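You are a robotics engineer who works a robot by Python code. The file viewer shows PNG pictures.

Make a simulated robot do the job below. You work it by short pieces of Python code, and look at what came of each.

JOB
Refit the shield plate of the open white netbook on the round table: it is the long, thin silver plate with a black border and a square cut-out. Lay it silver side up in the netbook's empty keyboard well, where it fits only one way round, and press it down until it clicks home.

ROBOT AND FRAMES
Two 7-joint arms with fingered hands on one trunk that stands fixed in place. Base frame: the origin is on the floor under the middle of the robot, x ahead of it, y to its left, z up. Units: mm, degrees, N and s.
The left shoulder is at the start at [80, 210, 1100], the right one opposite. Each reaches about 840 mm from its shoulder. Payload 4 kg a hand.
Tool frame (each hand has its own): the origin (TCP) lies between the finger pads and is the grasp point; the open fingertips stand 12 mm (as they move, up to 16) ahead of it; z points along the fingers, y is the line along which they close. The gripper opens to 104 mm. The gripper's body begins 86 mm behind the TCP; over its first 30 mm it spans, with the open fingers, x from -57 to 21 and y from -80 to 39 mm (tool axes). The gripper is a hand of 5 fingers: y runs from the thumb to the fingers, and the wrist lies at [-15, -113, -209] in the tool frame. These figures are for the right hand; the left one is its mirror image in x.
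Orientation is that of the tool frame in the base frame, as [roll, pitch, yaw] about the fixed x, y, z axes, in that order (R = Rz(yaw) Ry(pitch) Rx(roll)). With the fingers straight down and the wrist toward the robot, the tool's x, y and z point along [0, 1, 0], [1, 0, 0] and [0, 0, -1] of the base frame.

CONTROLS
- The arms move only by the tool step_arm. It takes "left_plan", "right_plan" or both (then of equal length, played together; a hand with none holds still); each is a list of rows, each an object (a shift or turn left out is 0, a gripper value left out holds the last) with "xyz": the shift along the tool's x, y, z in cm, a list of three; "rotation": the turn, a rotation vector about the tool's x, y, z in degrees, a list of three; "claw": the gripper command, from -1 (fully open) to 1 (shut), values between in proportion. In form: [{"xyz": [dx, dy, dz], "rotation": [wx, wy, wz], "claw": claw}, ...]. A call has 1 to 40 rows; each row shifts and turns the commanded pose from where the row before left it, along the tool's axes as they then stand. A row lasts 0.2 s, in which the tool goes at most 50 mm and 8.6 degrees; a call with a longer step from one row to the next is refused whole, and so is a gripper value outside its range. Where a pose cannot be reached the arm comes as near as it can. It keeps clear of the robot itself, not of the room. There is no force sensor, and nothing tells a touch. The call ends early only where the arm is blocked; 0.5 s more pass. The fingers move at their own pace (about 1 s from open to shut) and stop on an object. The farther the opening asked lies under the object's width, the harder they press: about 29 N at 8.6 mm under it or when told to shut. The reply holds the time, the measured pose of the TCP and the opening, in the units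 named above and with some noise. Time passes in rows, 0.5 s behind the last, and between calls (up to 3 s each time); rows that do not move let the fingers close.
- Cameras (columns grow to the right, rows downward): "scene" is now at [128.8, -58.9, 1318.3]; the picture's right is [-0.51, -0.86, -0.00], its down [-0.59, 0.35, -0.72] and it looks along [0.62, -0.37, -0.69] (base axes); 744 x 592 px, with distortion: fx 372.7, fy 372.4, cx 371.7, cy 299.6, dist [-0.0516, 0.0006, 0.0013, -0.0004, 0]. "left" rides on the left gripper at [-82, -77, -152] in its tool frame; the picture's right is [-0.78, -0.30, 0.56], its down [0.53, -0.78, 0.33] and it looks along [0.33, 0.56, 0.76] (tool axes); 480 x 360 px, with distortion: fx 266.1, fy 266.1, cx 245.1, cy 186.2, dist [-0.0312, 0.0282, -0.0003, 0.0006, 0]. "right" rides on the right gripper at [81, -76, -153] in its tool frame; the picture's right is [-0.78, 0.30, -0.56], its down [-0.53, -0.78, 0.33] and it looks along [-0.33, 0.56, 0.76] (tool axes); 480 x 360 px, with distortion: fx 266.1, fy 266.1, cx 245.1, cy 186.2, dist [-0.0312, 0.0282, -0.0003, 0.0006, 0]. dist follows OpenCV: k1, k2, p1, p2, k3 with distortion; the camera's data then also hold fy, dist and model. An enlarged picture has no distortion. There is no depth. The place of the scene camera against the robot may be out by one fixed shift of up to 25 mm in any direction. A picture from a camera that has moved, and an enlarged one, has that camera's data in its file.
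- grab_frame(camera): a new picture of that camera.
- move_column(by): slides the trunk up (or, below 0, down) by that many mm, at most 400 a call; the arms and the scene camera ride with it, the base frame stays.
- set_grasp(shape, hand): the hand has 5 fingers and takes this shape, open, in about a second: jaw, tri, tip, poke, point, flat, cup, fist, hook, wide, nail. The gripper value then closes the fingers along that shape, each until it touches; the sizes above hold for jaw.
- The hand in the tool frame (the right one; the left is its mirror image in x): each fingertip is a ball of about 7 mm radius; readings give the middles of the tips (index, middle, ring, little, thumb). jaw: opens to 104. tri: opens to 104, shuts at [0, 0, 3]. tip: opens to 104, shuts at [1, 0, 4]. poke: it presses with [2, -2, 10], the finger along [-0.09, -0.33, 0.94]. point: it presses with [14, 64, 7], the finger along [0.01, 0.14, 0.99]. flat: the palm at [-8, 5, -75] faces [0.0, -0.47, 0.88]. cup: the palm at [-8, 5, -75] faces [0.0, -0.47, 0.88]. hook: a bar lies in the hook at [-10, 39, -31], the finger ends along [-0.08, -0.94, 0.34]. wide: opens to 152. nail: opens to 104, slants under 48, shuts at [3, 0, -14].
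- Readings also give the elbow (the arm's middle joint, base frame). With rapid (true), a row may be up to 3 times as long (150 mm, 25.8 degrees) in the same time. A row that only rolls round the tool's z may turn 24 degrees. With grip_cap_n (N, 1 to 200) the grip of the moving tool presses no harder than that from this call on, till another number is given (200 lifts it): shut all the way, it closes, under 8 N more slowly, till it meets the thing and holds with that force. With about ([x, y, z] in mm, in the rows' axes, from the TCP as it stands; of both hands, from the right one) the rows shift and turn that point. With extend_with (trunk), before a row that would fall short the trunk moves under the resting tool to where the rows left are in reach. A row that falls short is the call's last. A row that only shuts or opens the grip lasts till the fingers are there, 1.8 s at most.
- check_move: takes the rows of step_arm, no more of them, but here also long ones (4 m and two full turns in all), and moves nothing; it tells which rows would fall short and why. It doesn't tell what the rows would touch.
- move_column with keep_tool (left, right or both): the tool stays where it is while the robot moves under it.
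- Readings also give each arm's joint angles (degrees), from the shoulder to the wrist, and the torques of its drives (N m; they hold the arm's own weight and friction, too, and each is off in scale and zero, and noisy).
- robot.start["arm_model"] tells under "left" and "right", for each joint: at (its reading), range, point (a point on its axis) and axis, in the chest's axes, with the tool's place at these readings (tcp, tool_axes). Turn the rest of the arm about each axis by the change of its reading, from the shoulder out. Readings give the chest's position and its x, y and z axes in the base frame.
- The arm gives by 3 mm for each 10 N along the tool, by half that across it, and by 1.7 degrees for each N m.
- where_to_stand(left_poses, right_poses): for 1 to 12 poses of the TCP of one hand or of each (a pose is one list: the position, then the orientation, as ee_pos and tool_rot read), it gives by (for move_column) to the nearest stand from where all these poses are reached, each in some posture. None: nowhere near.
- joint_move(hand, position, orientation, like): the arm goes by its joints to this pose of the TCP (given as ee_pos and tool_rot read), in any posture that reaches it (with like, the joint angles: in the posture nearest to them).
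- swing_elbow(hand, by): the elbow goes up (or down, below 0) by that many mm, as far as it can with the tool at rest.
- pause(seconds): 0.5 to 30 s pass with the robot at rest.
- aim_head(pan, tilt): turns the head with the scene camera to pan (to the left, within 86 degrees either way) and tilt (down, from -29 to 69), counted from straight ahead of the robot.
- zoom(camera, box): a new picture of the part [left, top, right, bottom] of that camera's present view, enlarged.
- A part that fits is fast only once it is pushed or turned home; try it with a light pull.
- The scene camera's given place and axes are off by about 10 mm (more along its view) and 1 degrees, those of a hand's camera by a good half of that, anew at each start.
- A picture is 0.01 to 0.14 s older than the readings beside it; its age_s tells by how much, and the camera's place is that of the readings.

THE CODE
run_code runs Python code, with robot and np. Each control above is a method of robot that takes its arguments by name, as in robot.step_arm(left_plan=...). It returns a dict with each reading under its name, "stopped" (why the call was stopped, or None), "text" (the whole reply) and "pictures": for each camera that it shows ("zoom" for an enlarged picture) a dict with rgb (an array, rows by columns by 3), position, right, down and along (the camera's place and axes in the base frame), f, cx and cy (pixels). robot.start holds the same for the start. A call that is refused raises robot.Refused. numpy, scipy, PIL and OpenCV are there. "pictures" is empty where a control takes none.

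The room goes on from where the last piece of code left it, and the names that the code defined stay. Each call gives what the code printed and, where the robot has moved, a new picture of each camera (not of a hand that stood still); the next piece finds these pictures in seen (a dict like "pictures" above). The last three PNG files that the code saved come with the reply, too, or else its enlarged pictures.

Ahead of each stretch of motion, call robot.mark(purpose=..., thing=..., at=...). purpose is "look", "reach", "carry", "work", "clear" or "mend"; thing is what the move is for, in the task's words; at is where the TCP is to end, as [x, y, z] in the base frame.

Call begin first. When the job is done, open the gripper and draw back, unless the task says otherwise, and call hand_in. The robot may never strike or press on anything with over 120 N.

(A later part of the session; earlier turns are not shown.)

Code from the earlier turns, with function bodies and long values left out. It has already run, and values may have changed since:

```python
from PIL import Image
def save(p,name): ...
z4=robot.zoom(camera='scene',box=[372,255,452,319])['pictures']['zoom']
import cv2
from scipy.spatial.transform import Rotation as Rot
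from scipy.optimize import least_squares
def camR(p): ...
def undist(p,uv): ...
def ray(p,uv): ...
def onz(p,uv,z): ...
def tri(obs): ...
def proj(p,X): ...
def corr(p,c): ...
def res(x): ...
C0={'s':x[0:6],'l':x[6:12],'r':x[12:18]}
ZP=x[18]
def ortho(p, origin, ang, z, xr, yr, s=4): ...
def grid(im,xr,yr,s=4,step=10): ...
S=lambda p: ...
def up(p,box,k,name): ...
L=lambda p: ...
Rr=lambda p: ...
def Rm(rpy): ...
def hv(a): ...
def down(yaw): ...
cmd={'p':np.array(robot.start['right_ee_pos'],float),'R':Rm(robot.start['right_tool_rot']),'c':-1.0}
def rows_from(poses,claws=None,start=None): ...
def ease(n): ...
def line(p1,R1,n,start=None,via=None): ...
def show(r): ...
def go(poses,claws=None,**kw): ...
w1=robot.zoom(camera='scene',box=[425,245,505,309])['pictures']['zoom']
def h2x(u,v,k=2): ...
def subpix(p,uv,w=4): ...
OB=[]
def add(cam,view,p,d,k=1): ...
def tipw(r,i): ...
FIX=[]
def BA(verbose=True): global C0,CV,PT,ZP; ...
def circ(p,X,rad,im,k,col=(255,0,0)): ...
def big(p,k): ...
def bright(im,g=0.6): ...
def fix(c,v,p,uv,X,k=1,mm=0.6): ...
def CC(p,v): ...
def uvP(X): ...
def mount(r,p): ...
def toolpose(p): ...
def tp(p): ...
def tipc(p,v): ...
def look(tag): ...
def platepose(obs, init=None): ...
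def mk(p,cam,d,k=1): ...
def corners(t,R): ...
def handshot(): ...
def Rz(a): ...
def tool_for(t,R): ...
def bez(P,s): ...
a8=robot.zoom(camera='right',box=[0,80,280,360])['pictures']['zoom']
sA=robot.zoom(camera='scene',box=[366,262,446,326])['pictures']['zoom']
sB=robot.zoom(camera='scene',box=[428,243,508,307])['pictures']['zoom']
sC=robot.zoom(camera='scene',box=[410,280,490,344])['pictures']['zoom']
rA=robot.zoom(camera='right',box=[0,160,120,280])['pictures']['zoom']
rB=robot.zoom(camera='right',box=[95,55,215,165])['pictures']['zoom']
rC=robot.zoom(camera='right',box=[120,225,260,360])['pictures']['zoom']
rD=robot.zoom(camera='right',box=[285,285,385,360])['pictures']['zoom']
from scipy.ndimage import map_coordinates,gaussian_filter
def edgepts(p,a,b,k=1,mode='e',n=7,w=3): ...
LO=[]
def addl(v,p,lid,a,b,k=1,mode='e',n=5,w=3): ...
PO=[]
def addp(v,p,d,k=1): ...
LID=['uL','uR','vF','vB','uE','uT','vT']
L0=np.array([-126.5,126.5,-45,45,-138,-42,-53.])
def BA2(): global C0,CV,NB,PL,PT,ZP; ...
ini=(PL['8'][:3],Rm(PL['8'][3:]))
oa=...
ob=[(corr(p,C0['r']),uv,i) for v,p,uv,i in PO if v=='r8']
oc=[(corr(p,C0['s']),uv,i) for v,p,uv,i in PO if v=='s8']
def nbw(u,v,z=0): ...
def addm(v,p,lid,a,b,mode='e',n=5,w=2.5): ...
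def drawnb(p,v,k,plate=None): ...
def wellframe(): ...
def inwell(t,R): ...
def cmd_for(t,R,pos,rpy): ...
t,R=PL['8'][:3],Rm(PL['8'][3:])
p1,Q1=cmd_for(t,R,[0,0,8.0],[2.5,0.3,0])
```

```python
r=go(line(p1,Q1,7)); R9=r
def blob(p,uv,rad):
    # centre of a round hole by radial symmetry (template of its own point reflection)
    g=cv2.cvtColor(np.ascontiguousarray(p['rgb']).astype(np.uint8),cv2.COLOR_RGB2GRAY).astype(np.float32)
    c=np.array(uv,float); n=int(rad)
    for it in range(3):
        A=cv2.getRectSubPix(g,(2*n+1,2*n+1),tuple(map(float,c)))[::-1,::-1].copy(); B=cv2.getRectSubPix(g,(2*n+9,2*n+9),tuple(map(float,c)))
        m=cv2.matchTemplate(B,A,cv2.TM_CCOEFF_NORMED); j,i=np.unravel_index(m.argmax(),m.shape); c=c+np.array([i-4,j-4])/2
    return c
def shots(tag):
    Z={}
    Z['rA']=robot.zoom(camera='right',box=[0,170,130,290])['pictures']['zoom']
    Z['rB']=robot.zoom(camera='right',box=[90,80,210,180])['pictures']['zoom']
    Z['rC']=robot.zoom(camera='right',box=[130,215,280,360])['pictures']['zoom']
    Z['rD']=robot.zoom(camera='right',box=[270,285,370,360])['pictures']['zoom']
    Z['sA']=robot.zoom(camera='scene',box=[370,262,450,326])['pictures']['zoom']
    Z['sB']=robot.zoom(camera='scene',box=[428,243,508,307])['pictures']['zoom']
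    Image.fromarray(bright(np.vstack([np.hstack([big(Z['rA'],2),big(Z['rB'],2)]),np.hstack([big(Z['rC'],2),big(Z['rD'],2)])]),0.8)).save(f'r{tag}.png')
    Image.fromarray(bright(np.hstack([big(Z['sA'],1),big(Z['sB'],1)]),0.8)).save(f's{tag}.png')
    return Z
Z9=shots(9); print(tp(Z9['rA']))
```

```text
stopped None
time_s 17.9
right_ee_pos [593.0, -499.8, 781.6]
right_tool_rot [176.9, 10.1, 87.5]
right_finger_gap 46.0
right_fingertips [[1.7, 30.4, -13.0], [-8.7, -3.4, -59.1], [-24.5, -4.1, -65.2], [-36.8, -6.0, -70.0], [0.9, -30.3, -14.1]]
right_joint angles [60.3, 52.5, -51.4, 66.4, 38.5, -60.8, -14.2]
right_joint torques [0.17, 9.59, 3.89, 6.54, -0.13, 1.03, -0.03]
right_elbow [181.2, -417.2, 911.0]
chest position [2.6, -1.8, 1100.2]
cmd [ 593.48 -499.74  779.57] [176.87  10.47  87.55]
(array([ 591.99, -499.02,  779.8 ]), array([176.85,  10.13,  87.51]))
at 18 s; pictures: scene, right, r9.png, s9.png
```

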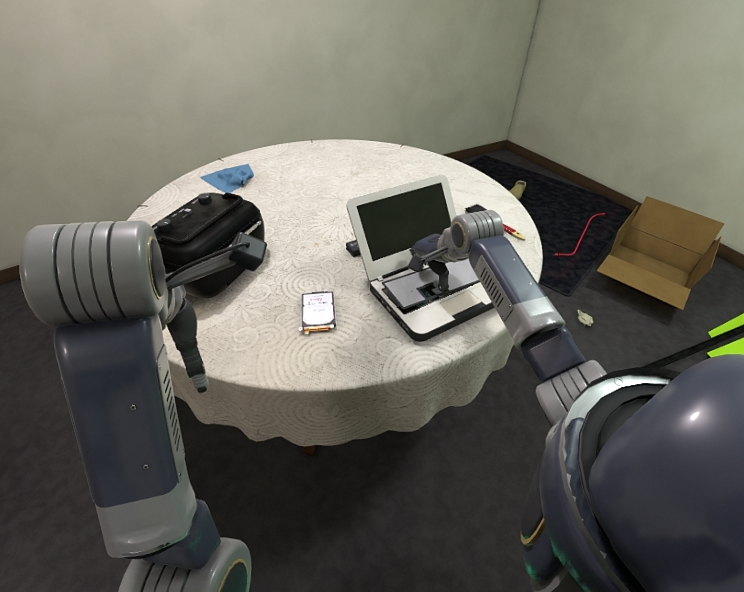

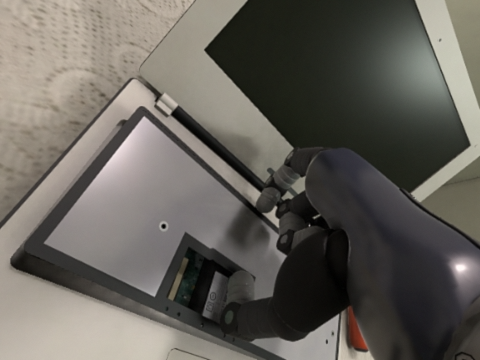

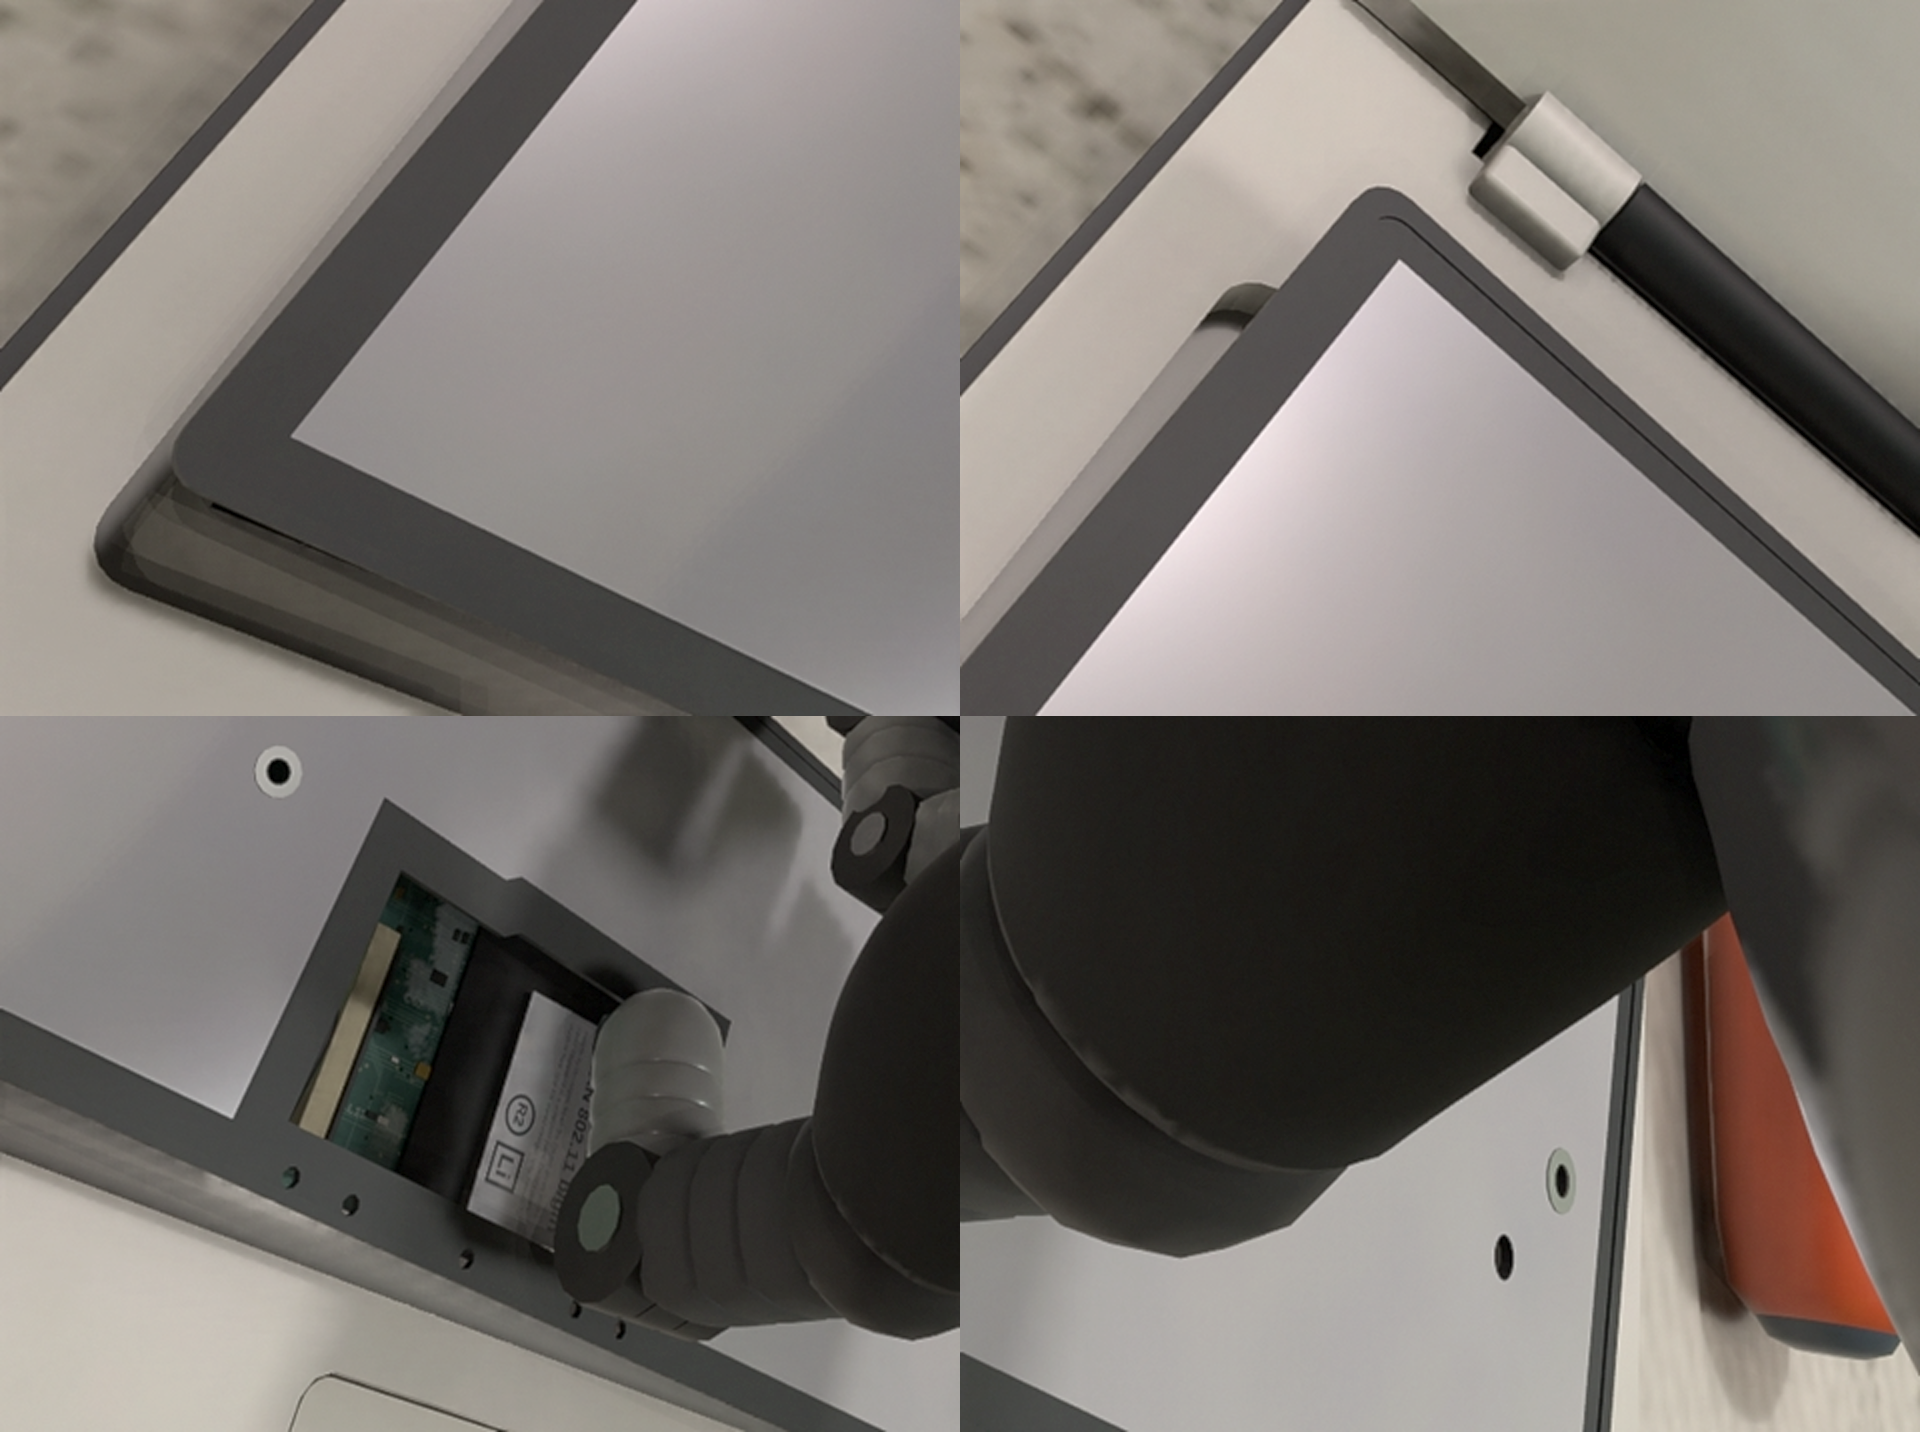

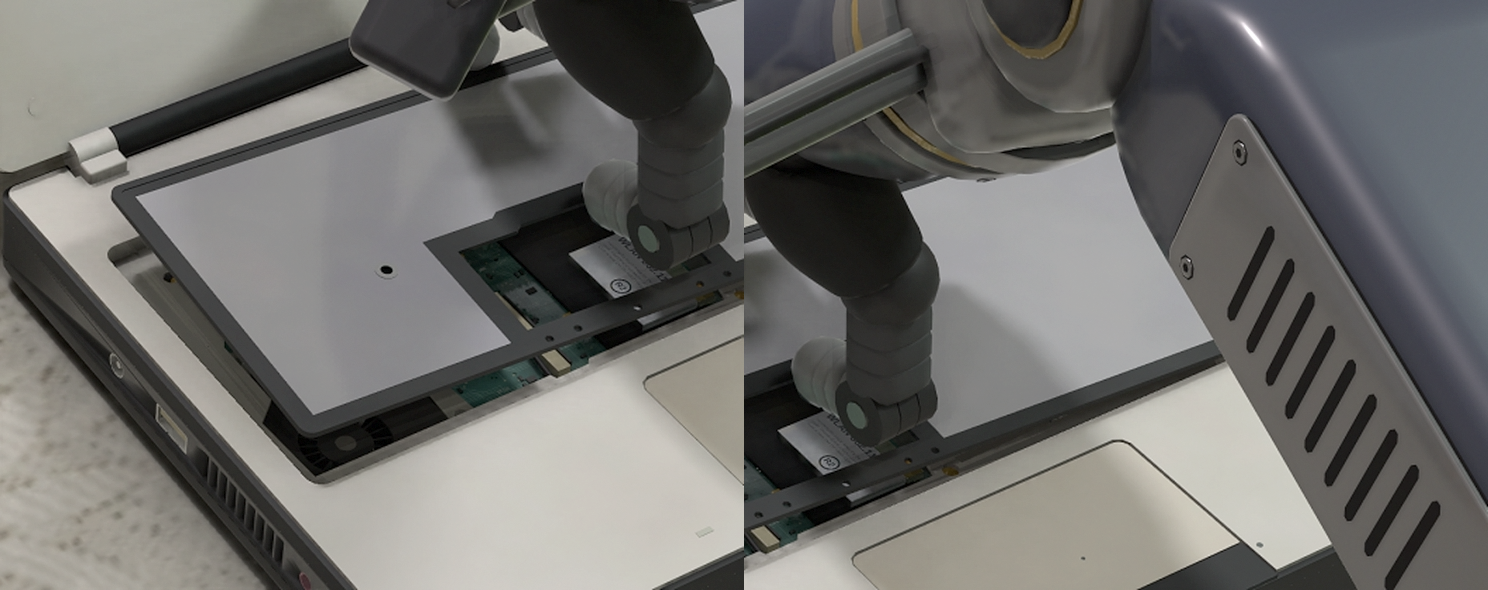

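```python
Z=Z9
addp('r9',Z['rA'],dict(p4=(291,436)),2); addp('r9',Z['rB'],dict(p3=(439,259)),2); addp('r9',Z['rC'],dict(p0=(278,55),p5=(385,82),p6=(730,306),p1=(290,460),p2=(620,613)),2); addp('r9',Z['rD'],dict(p7=(601,465)),2)
addp('s9',Z['sA'],dict(p3=(135,196),p4=(314,415),p0=(386,270),p5=(424,241),p1=(550,339))); addp('s9',Z['sB'],dict(p2=(191,450),p1=(14,515)))
addl('r9',Z['rA'],'uE',(5,385),(340,6),2); addl('r9',Z['rB'],'uE',(5,390),(345,6),2); addl('r9',Z['rA'],'vF',(130,589),(440,705),2); addl('r9',Z['rC'],'vF',(10,440),(870,710),2); addl('r9',Z['rB'],'uL',(10,605),(195,372),2); addl('r9',Z['rC'],'vT',(345,661),(490,710),2,'d',n=3)
add('r','r9',Z['rC'],dict(wc=(531,274),wd=(520,399)),2); add('s','s9',Z['sA'],dict(wc=(569,256),wd=(621,287),w1=(344,442)))
add('s','s9',Z['sB'],dict(w4=(515,544)))
BA2()
t,R=PL['9'][:3],Rm(PL['9'][3:]); print(inwell(t,R))
```

```text
r9 vF 4
{'s': array([  8.27,   7.37, -13.42,  -0.05,   0.49,  -0.44]), 'l': array([-8.81,  7.18,  0.18, -0.28, -0.17,  0.06]), 'r': array([-1.45, -5.59, -3.56,  0.13,  0.68, -0.09])} 751.2420588371435 109.7786362610171 616
NB [ 777.25    0.01    0.12  -90.02 -127.23  127.47  -44.09   46.55 -136.14  -43.92  -52.64] [1.06 0.17 0.09 0.08 0.61 1.1  0.74 0.89 0.6  0.75 0.73]
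PL {'8': array([ 571.33, -516.35,  809.82,   -1.3 ,    4.37,  -87.32]), '9': array([ 574.24, -514.83,  786.22,    2.8 ,    2.38,  -91.56])} [0.78 0.83 0.99 0.18 0.09 0.1  0.79 0.84 1.02 0.19 0.1  0.1 ]
[('r1', 'p2', array([-0.4, -1.5])), ('s3', 'p2', array([ 0.6, -1.9])), ('s0', 'wc', array([-0.2,  2.9])), ('s8', 'w1', array([2.1, 0.1]))]
{('r8', 'uL'): [-0.1, -0.1, -0.1, 0.1, 0.2], ('r8', 'uE'): [-0.3, -0.2, -0.2, -0.1, -0.2, -0.2, -0.1, -0.1, -0.1], ('r8', 'uT'): [-0.3, -0.2, -0.3, -0.3, -0.2], ('r8', 'vT'): [0.4, 0.4, 0.3, 0.4, 0.3], ('s8', 'uL'): [0.0, -0.2, 0.0, 0.1, 0.0], ('s8', 'uE'): [-0.0, 0.1, 0.0, 0.0], ('s8', 'uT'): [0.1, 0.4, 0.3, 0.3, 0.2], ('s8', 'vT'): [-0.3, -0.3, -0.3, -0.3, -0.3], ('s8', 'uR'): [-0.0, -0.0], ('s0', 'uL'): [0.0, 0.1, -0.0, -0.0, -0.1], ('s2', 'uR'): [0.2, 0.0, 0.0, -0.1, -0.1], ('s0', 'vB'): [0.0, 0.0, 0.0, -0.0, -0.0], ('s2', 'vB'): [-0.1, -0.0, 0.0, -0.0, 0.1], ('s8', 'vB'): [-0.1, 0.1], ('s8', 'vF'): [0.2, 0.2, 0.2, 0.2, 0.4, -0.2, -0.1, -0.1, -0.1, -0.1], ('r8', 'vF'): [-0.3, -0.3], ('r9', 'uE'): [-0.2, -0.1, -0.1, 0.0, 0.0, 0.2, 0.3, 0.3, 0.4, 0.5], ('r9', 'vF'): [-0.3, -0.3, -0.3, -0.3, -0.3, -0.8, 3.8, 13.5, 22.8], ('r9', 'uL'): [-0.1, -0.1, 0.1, 0.1, 0.1], ('r9', 'vT'): [-0.0, -0.1, -0.1]}
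[('s9', 'p5', array([-1.1,  1. ]))]
{'w0': array([ 607.45, -400.61,  772.39]), 'w1': array([ 542.53, -405.9 ,  770.77]), 'w2': array([ 533.35, -513.61,  774.42]), 'w4': array([ 475.51, -557.3 ,  777.14]), 'w5': array([ 475.08, -468.38,  777.33]), 'wa': array([ 566.8 , -510.9 ,  768.02]), 'wb': array([ 545.4 , -510.78,  768.28]), 'wc': array([ 570.24, -491.32,  767.62]), 'wd': array([ 554.35, -494.74,  768.41]), 'we': array([ 658.37, -392.49,  791.21]), 'wf': array([ 674.22, -399.04,  812.3 ])} {'r8': array([ 0.11,  0.47,  0.68, -0.03,  0.  , -0.02]), 'r9': array([ 0.21, -0.26, -0.6 , -0.  ,  0.01,  0.02]), 's8': array([ 0.04,  0.07,  0.06, -0.  ,  0.  , -0.01]), 's9': array([-0.03,  0.02, -0.02, -0.  , -0.01, -0.  ])}
(array([-0.48,  0.51,  8.97]), array([ 2.8 ,  2.38, -1.54]), array([[-124.76,   47.82,   16.35],
       [-127.3 ,  -40.04,   12.05],
       [ 123.79,  -46.8 ,    1.59],
       [ 126.33,   41.06,    5.89]]))
at 18 s; pictures: none, as the robot has not moved
```

```python
LO[:]=[o for o in LO if not(o[0]=='r9' and o[3]=='vF' and o[1] is Z9['rC'])]
OB[:]=[o for o in OB if o[4] not in('wc',) and (o[1],o[4])!=('s0','w1')]
import io,contextlib
def quiet(f):
    with contextlib.redirect_stdout(io.StringIO()): f()
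quiet(BA2); print(NB)
t,R=PL['9'][:3],Rm(PL['9'][3:]); a,b,c=inwell(t,R); print(a,b,c)
p1,Q1=cmd_for(t,R,[0,0.0,a[2]+0.3],[2.8,b[1]-0.5,0]); p2=p1+[0,0,-4.8]
r=go(line(p1,Q1,2)+line(p2,Q1,3,(p1,Q1))); R10=r
Z10=shots(10); print(tp(Z10['rA']))
```

```text
[ 777.4     0.03    0.11  -90.05 -127.29  127.36  -44.19   46.41 -136.2   -43.97  -52.71]
[-0.46  0.63  8.8 ] [ 2.81  2.39 -1.5 ] [[-124.76   47.86   16.19]
 [-127.25  -40.     11.89]
 [ 123.85  -46.59    1.4 ]
 [ 126.33   41.27    5.71]]
stopped None
time_s 19.1
right_ee_pos [592.0, -498.4, 776.4]
right_tool_rot [176.9, 10.8, 89.0]
right_finger_gap 46.0
right_fingertips [[1.7, 30.4, -13.0], [-8.7, -3.4, -59.1], [-24.5, -4.1, -65.2], [-36.8, -6.0, -70.0], [0.9, -30.3, -14.1]]
right_joint angles [60.5, 52.0, -51.7, 66.3, 38.7, -60.0, -16.0]
right_joint torques [-0.35, 9.77, 3.86, 6.24, -0.1, 1.12, -0.09]
right_elbow [180.2, -415.8, 906.0]
chest position [2.5, -1.8, 1100.2]
cmd [ 592.44 -499.76  774.93] [176.87  10.97  89.06]
(array([ 591.2 , -498.45,  774.14]), array([176.97,  10.83,  88.8 ]))
at 19 s; pictures: scene, right, r10.png, s10.png
```

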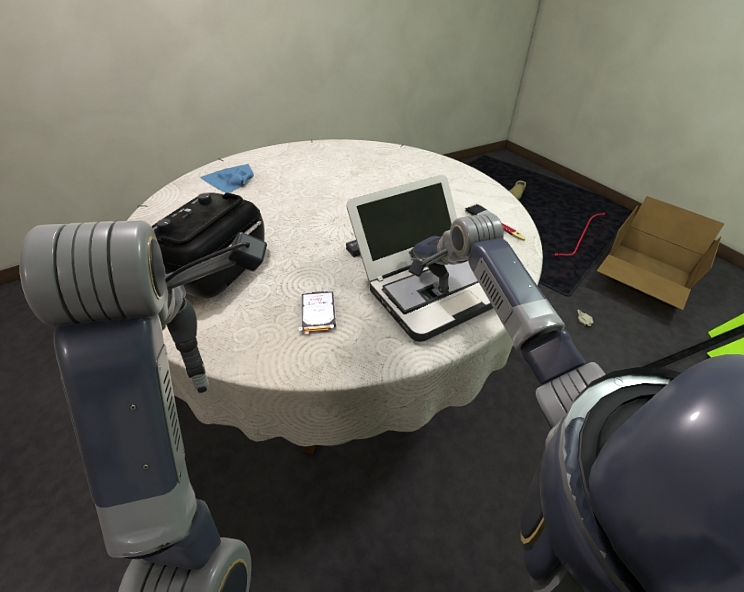

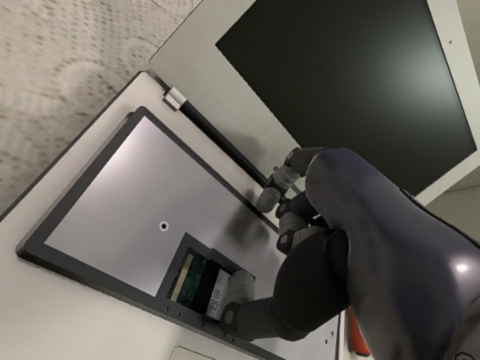

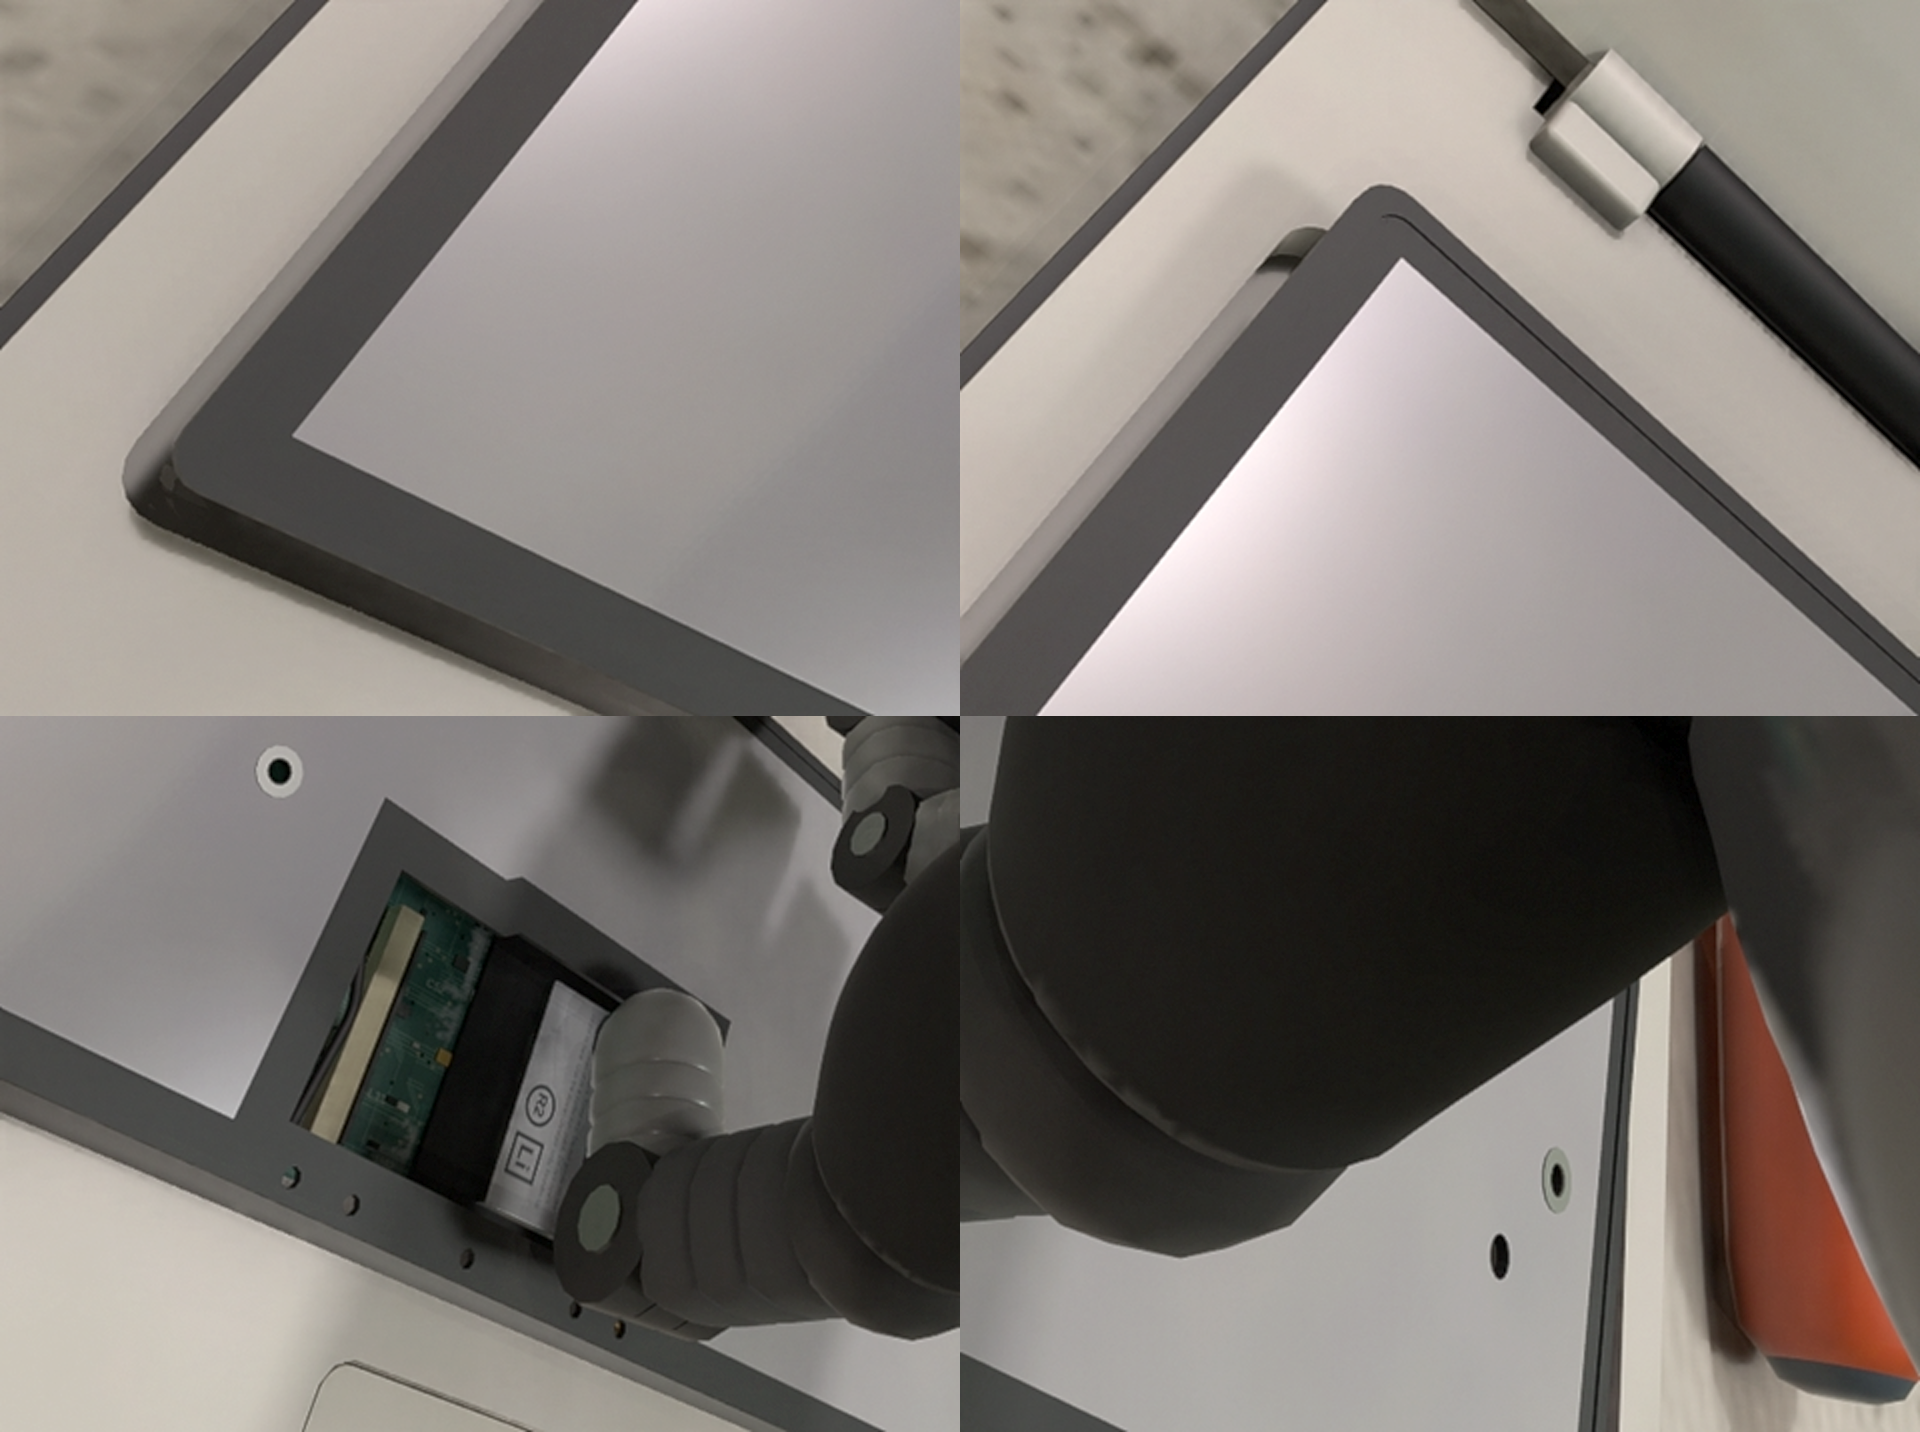

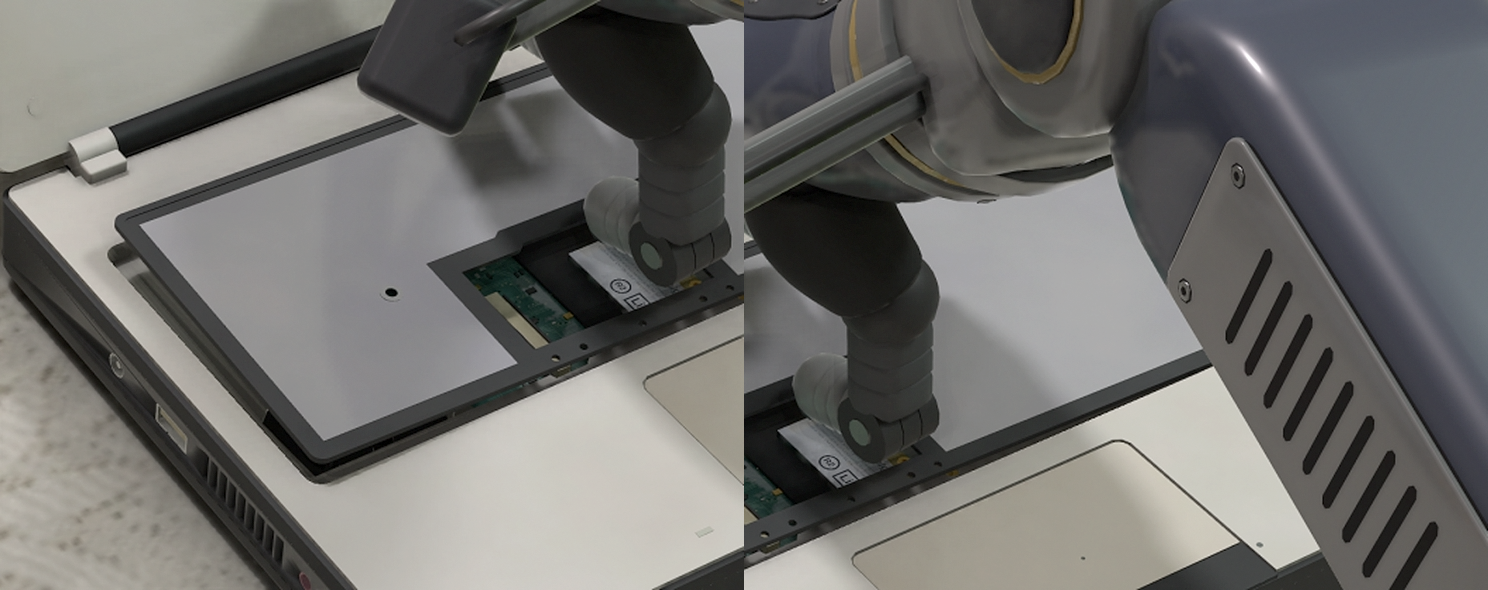

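```python
Z=Z10
addp('r10',Z['rA'],dict(p4=(292,435)),2); addp('r10',Z['rB'],dict(p3=(441,257)),2); addp('r10',Z['rC'],dict(p0=(279,55),p5=(386,82),p6=(730,305),p1=(290,460),p2=(619,613)),2); addp('r10',Z['rD'],dict(p7=(596,464)),2)
addp('s10',Z['sA'],dict(p3=(139,226),p4=(324,442),p0=(391,293),p5=(427,264),p1=(555,358))); addp('s10',Z['sB'],dict(p2=(194,464),p1=(19,534)))
addl('r10',Z['rA'],'uE',(5,344),(322,6),2); addl('r10',Z['rB'],'uE',(5,384),(360,6),2); addl('r10',Z['rA'],'vF',(160,527),(580,705),2); addl('r10',Z['rC'],'vF',(10,404),(420,590),2,w=2); addl('r10',Z['rB'],'uL',(10,600),(280,285),2); addl('r10',Z['rC'],'vT',(365,650),(505,708),2,'d',n=3)
addl('r10',Z['rD'],'uR',(679,280),(659,700),2,w=2)
add('r','r10',Z['rC'],dict(wd=(541,390)),2); add('s','s10',Z['sA'],dict(wd=(621,287))); add('s','s10',Z['sB'],dict(w4=(515,544)))
BA2()
t,R=PL['10'][:3],Rm(PL['10'][3:]); print(inwell(t,R))
```

```text
r10 vF 3
r10 uR 4
{'s': array([  8.7 ,   7.42, -13.41,  -0.05,   0.46,  -0.4 ]), 'l': array([-8.68,  7.2 ,  0.28, -0.27, -0.19,  0.07]), 'r': array([-1.47, -5.57, -3.37,  0.14,  0.7 , -0.1 ])} 750.95426408113 90.14188088514881 680
NB [ 776.54    0.07    0.16  -90.06 -126.97  127.86  -43.87   46.82 -135.87  -43.53  -52.36] [0.85 0.16 0.08 0.07 0.51 0.96 0.52 0.65 0.5  0.64 0.52]
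PL {'10': array([ 574.33, -515.51,  780.71,    2.7 ,    1.79,  -90.22]), '8': array([ 571.58, -516.69,  809.22,   -1.29,    4.39,  -87.33]), '9': array([ 574.59, -515.17,  785.56,    2.83,    2.37,  -91.55])} [0.59 0.74 0.85 0.19 0.09 0.1  0.59 0.73 0.83 0.18 0.09 0.09 0.59 0.74 0.83 0.19 0.1  0.09]
[('s3', 'p2', array([ 0.7, -2. ]))]
{('r8', 'uL'): [0.0, 0.0, 0.0, 0.1, 0.2], ('r8', 'uE'): [-0.2, -0.1, -0.1, -0.1, -0.2, -0.2, -0.2, -0.2, -0.2], ('r8', 'uT'): [-0.2, -0.2, -0.3, -0.2, -0.2], ('r8', 'vT'): [0.2, 0.2, 0.2, 0.3, 0.2], ('s8', 'uL'): [-0.1, -0.2, 0.0, 0.1, 0.1], ('s8', 'uE'): [-0.2, -0.0, 0.1, 0.1], ('s8', 'uT'): [-0.0, 0.3, 0.2, 0.3, 0.2], ('s8', 'vT'): [-0.5, -0.5, -0.4, -0.4, -0.4], ('s8', 'uR'): [0.2, 0.3], ('s0', 'uL'): [-0.1, 0.0, 0.0, 0.1, 0.1], ('s2', 'uR'): [0.0, -0.0, 0.1, 0.0, 0.1], ('s0', 'vB'): [-0.2, -0.1, -0.0, 0.0, 0.1], ('s2', 'vB'): [-0.2, -0.0, 0.1, 0.1, 0.2], ('s8', 'vB'): [-0.1, 0.1], ('s8', 'vF'): [0.3, 0.3, 0.3, 0.3, 0.5, -0.0, 0.1, 0.1, 0.1, 0.2], ('r8', 'vF'): [-0.1, -0.1], ('r9', 'uE'): [-0.0, 0.0, 0.1, 0.1, 0.1, 0.1, 0.1, 0.0, 0.1, 0.1], ('r9', 'vF'): [-0.2, -0.1, -0.1, -0.1, -0.1], ('r9', 'uL'): [-0.1, -0.1, 0.0, 0.0, 0.0], ('r9', 'vT'): [0.1, 0.1, 0.1], ('r10', 'uE'): [-0.1, -0.0, 0.0, 0.1, 0.1, 0.1, 0.1, 0.1, 0.1, 0.1], ('r10', 'vF'): [0.4, 0.3, 0.2, 0.2, 0.2, -4.1, -5.3, -6.3], ('r10', 'uL'): [-0.1, -0.0, 0.0, -0.1, -0.0], ('r10', 'vT'): [0.2, 0.2, 0.1], ('r10', 'uR'): [3.5, -0.6, -0.5, -0.5]}
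[('s9', 'p5', array([-1.1,  1. ])), ('s10', 'p2', array([-1.3,  0.1]))]
{'w0': array([ 607.61, -400.77,  771.97]), 'w1': array([ 543.31, -406.16,  769.78]), 'w2': array([ 533.71, -514.07,  773.56]), 'w4': array([ 475.76, -557.72,  776.3 ]), 'w5': array([ 475.34, -468.72,  776.55]), 'wa': array([ 567.12, -511.33,  767.25]), 'wb': array([ 545.69, -511.2 ,  767.51]), 'wd': array([ 554.71, -495.18,  767.6 ]), 'we': array([ 658.7 , -392.77,  790.63]), 'wf': array([ 674.53, -399.33,  811.75])} {'r10': array([ 0.77, -0.11, -0.2 ,  0.01,  0.03, -0.08]), 'r8': array([ 0.03,  0.54,  1.11, -0.03, -0.  ,  0.  ]), 'r9': array([ 0.04, -0.2 , -0.09,  0.  ,  0.  ,  0.02]), 's10': array([-0.02,  0.02, -0.03, -0.  , -0.  ,  0.  ]), 's8': array([ 0.04,  0.04,  0.08, -0.  ,  0.  ,  0.  ]), 's9': array([-0.05,  0.01, -0.01, -0.  , -0.01, -0.  ])}
(array([-0.13,  0.35,  4.17]), array([ 2.7 ,  1.79, -0.17]), array([[-125.58,   44.67,   10.18],
       [-125.97,  -43.23,    6.03],
       [ 125.31,  -43.97,   -1.84],
       [ 125.7 ,   43.93,    2.31]]))
at 19 s; pictures: none, as the robot has not moved
```

```python
p1,Q1=cmd_for(t,R,[0,0.0,0.0],[3.1,0.2,0]); print(p1-cmd['p'])
r=go(line(p1,Q1,4)); R11=r
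Z11=shots(11); print(tp(Z11['rA']))
```

```text
[-0.36 -0.25 -4.48]
stopped None
time_s 20.2
right_ee_pos [592.6, -499.0, 771.9]
right_tool_rot [176.5, 12.4, 89.2]
right_finger_gap 46.0
right_fingertips [[0.8, 30.3, -12.1], [-8.7, -3.4, -59.1], [-24.5, -4.1, -65.2], [-36.8, -6.0, -70.0], [0.9, -30.3, -14.1]]
right_joint angles [60.6, 51.2, -52.4, 66.7, 37.2, -58.7, -16.2]
right_joint torques [-0.48, 9.69, 4.0, 6.14, -0.1, 1.08, -0.08]
right_elbow [173.8, -414.0, 902.6]
chest position [2.5, -1.7, 1100.2]
cmd [ 592.08 -500.    770.45] [176.44  12.55  89.13]
(array([ 591.71, -499.23,  769.64]), array([176.64,  12.46,  89.12]))
at 20 s; pictures: scene, right, r11.png, s11.png
```

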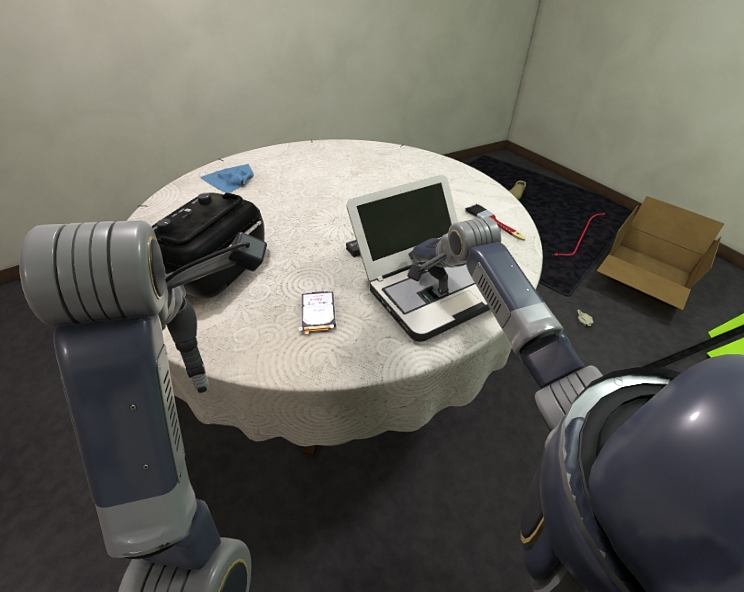

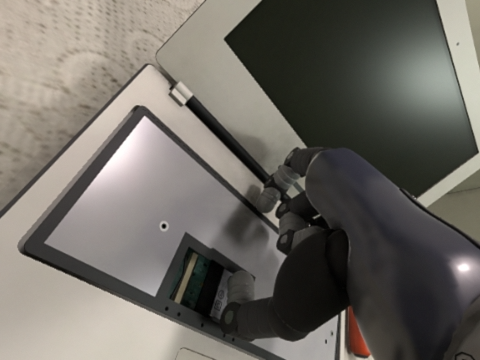

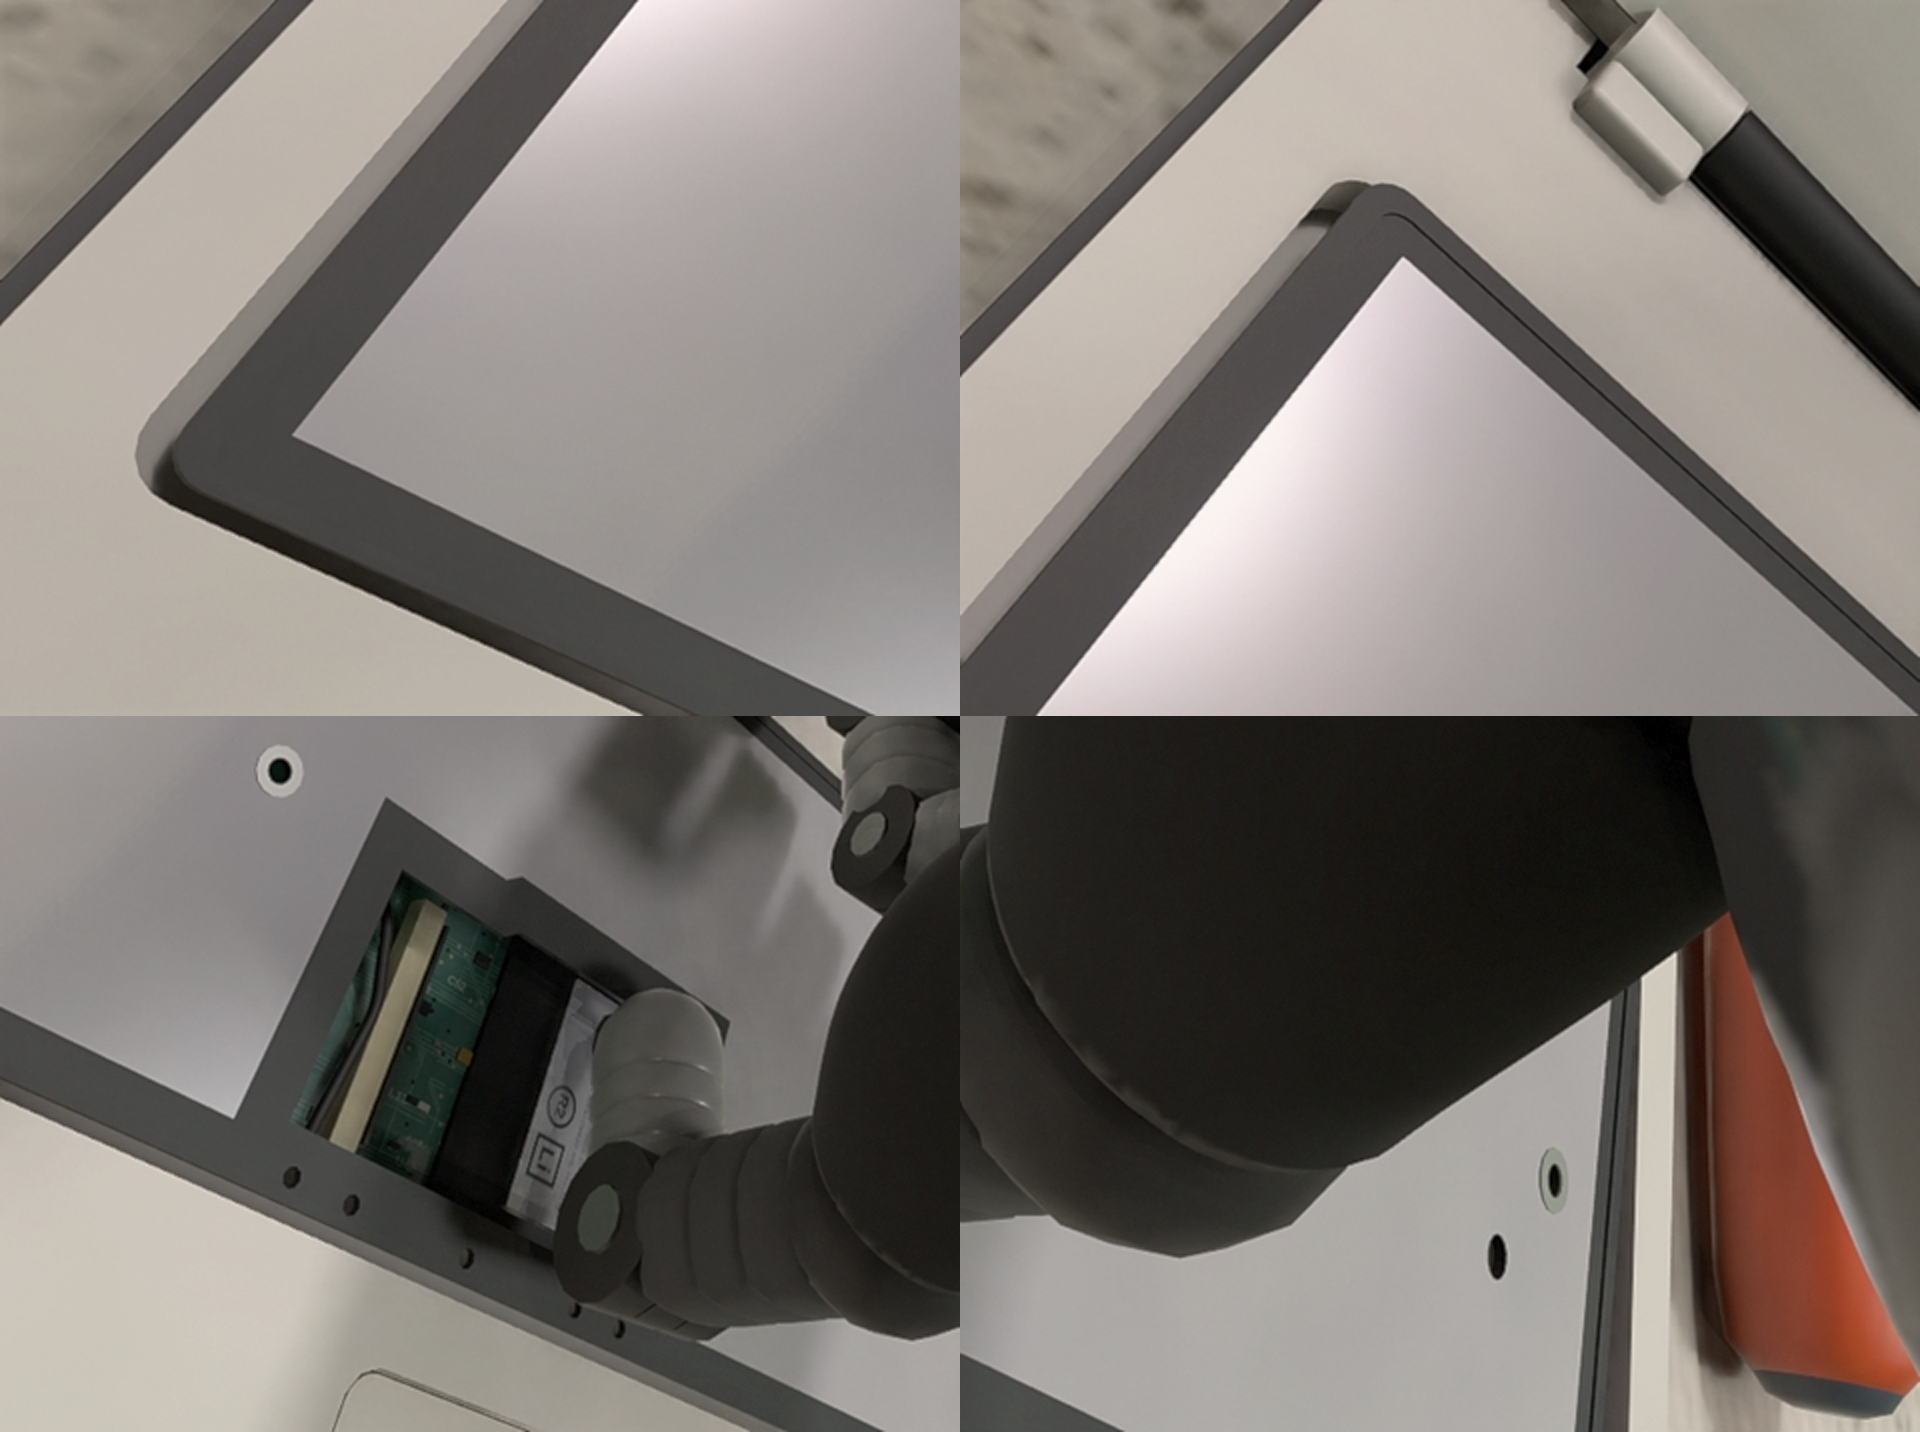

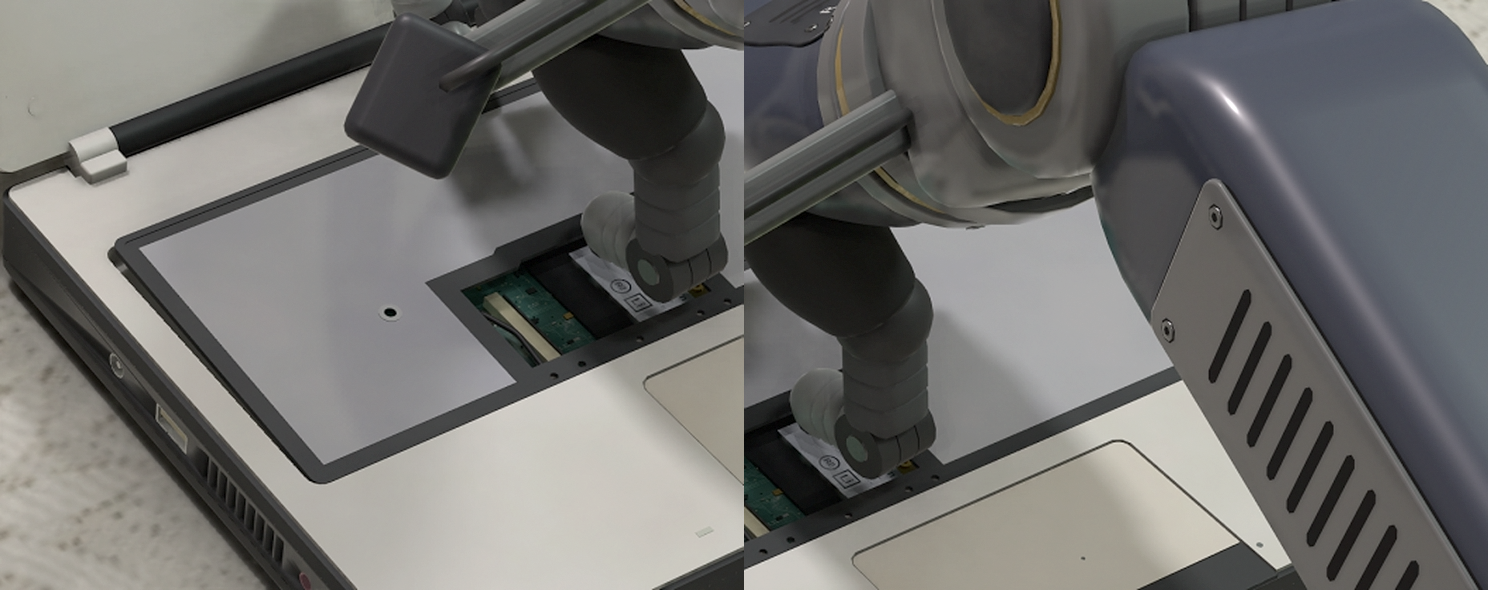

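```python
Z=Z11
LO[:]=[o for o in LO if not(o[0]=='r10' and o[3]=='vF' and o[1] is Z10['rC'])]
addp('r11',Z['rA'],dict(p4=(292,435)),2); addp('r11',Z['rB'],dict(p3=(442,256)),2); addp('r11',Z['rC'],dict(p0=(279,55),p5=(386,81),p6=(730,305),p1=(291,460),p2=(619,613)),2); addp('r11',Z['rD'],dict(p7=(593,464)),2)
addp('s11',Z['sA'],dict(p3=(139,248),p4=(324,464),p0=(390,312),p5=(425,282),p1=(553,375))); addp('s11',Z['sB'],dict(p2=(192,477),p1=(18,551)))
addl('r11',Z['rA'],'uE',(5,320),(305,6),2); addl('r11',Z['rB'],'uE',(5,371),(356,6),2); addl('r11',Z['rA'],'vF',(190,510),(600,708),2,w=2); addl('r11',Z['rB'],'uL',(10,603),(330,228),2); addl('r11',Z['rC'],'vT',(390,658),(520,711),2,'d',n=3)
add('r','r11',Z['rC'],dict(wd=(562,391)),2); add('s','s11',Z['sA'],dict(wd=(621,287))); add('s','s11',Z['sB'],dict(w4=(515,544)))
quiet(BA2); print(NB)
t,R=PL['11'][:3],Rm(PL['11'][3:]); print(inwell(t,R))
```

```text
r11 vF 2
[ 776.18    0.06    0.18  -90.06 -126.84  128.1   -43.75   46.97 -135.75  -43.37  -52.28]
(array([ 0.19,  0.79, -0.38]), array([2.87, 0.37, 0.16]), array([[-125.61,   44.39,    2.63],
       [-125.4 ,  -43.5 ,   -1.78],
       [ 126.  ,  -42.81,   -3.4 ],
       [ 125.78,   45.08,    1.01]]))
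at 20 s; pictures: none, as the robot has not moved
```

```python
o_,W=wellframe()
p1=cmd['p']+W@np.array([0,-1.0,0]); Q=cmd['R']
r=go([(p1,Q),(p1,Q)],[1,1])
robot.mark(purpose='clear',thing='shield plate',at=[float(o_[0]+5),float(o_[1]-5),815.])
ph=o_+W@np.array([5,5,40.])
ps=[(p1,Q),(p1+[0,0,0.7],Q),(p1+[0,0,2.0],Q),(p1+[0,0,6],Q)]
ps+=line(ph,down(90),6,ps[-1],via=p1+[0,0,32])
r=go(ps,[0.0]*len(ps)); R12=r
sA12=robot.zoom(camera='scene',box=[370,262,450,326])['pictures']['zoom']
sB12=robot.zoom(camera='scene',box=[428,243,508,307])['pictures']['zoom']
r12=robot.zoom(camera='right',box=[0,90,370,360])['pictures']['zoom']
Image.fromarray(bright(np.hstack([big(sA12,1.3),big(sB12,1.3)]),0.8)).save('s12.png'); up(r12,(0,0,480,358),3,'r12.png')
```

```text
stopped None
time_s 21.0
right_ee_pos [591.0, -499.2, 772.6]
right_tool_rot [176.5, 12.4, 89.2]
right_finger_gap 46.0
right_fingertips [[0.8, 30.3, -12.1], [-8.7, -3.4, -59.1], [-24.5, -4.1, -65.2], [-36.8, -6.0, -70.0], [0.9, -30.3, -14.1]]
right_joint angles [60.9, 51.0, -52.4, 67.2, 37.0, -59.0, -16.2]
right_joint torques [-0.15, 9.7, 3.78, 6.02, 0.06, 1.15, -0.13]
right_elbow [173.1, -418.6, 901.1]
chest position [2.5, -1.8, 1100.2]
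cmd [ 591.08 -500.    770.45] [176.44  12.55  89.13]
stopped None
time_s 23.9
right_ee_pos [578.8, -518.3, 819.4]
right_tool_rot [180.0, -0.4, 90.1]
right_finger_gap 52.2
right_fingertips [[0.0, 33.3, -12.1], [-9.7, -4.1, -46.8], [-25.6, -7.8, -55.8], [-35.6, -7.6, -61.7], [-0.4, -33.8, -11.7]]
right_joint angles [60.3, 60.1, -44.4, 57.6, 53.4, -70.5, -23.2]
right_joint torques [-0.65, 11.11, 3.85, 5.72, 0.6, 0.78, -0.12]
right_elbow [195.4, -436.2, 937.7]
chest position [2.4, -1.9, 1100.2]
cmd [ 579.1  -520.83  816.18] [180.   0.  90.]
at 24 s; pictures: scene, right, s12.png, r12.png
```

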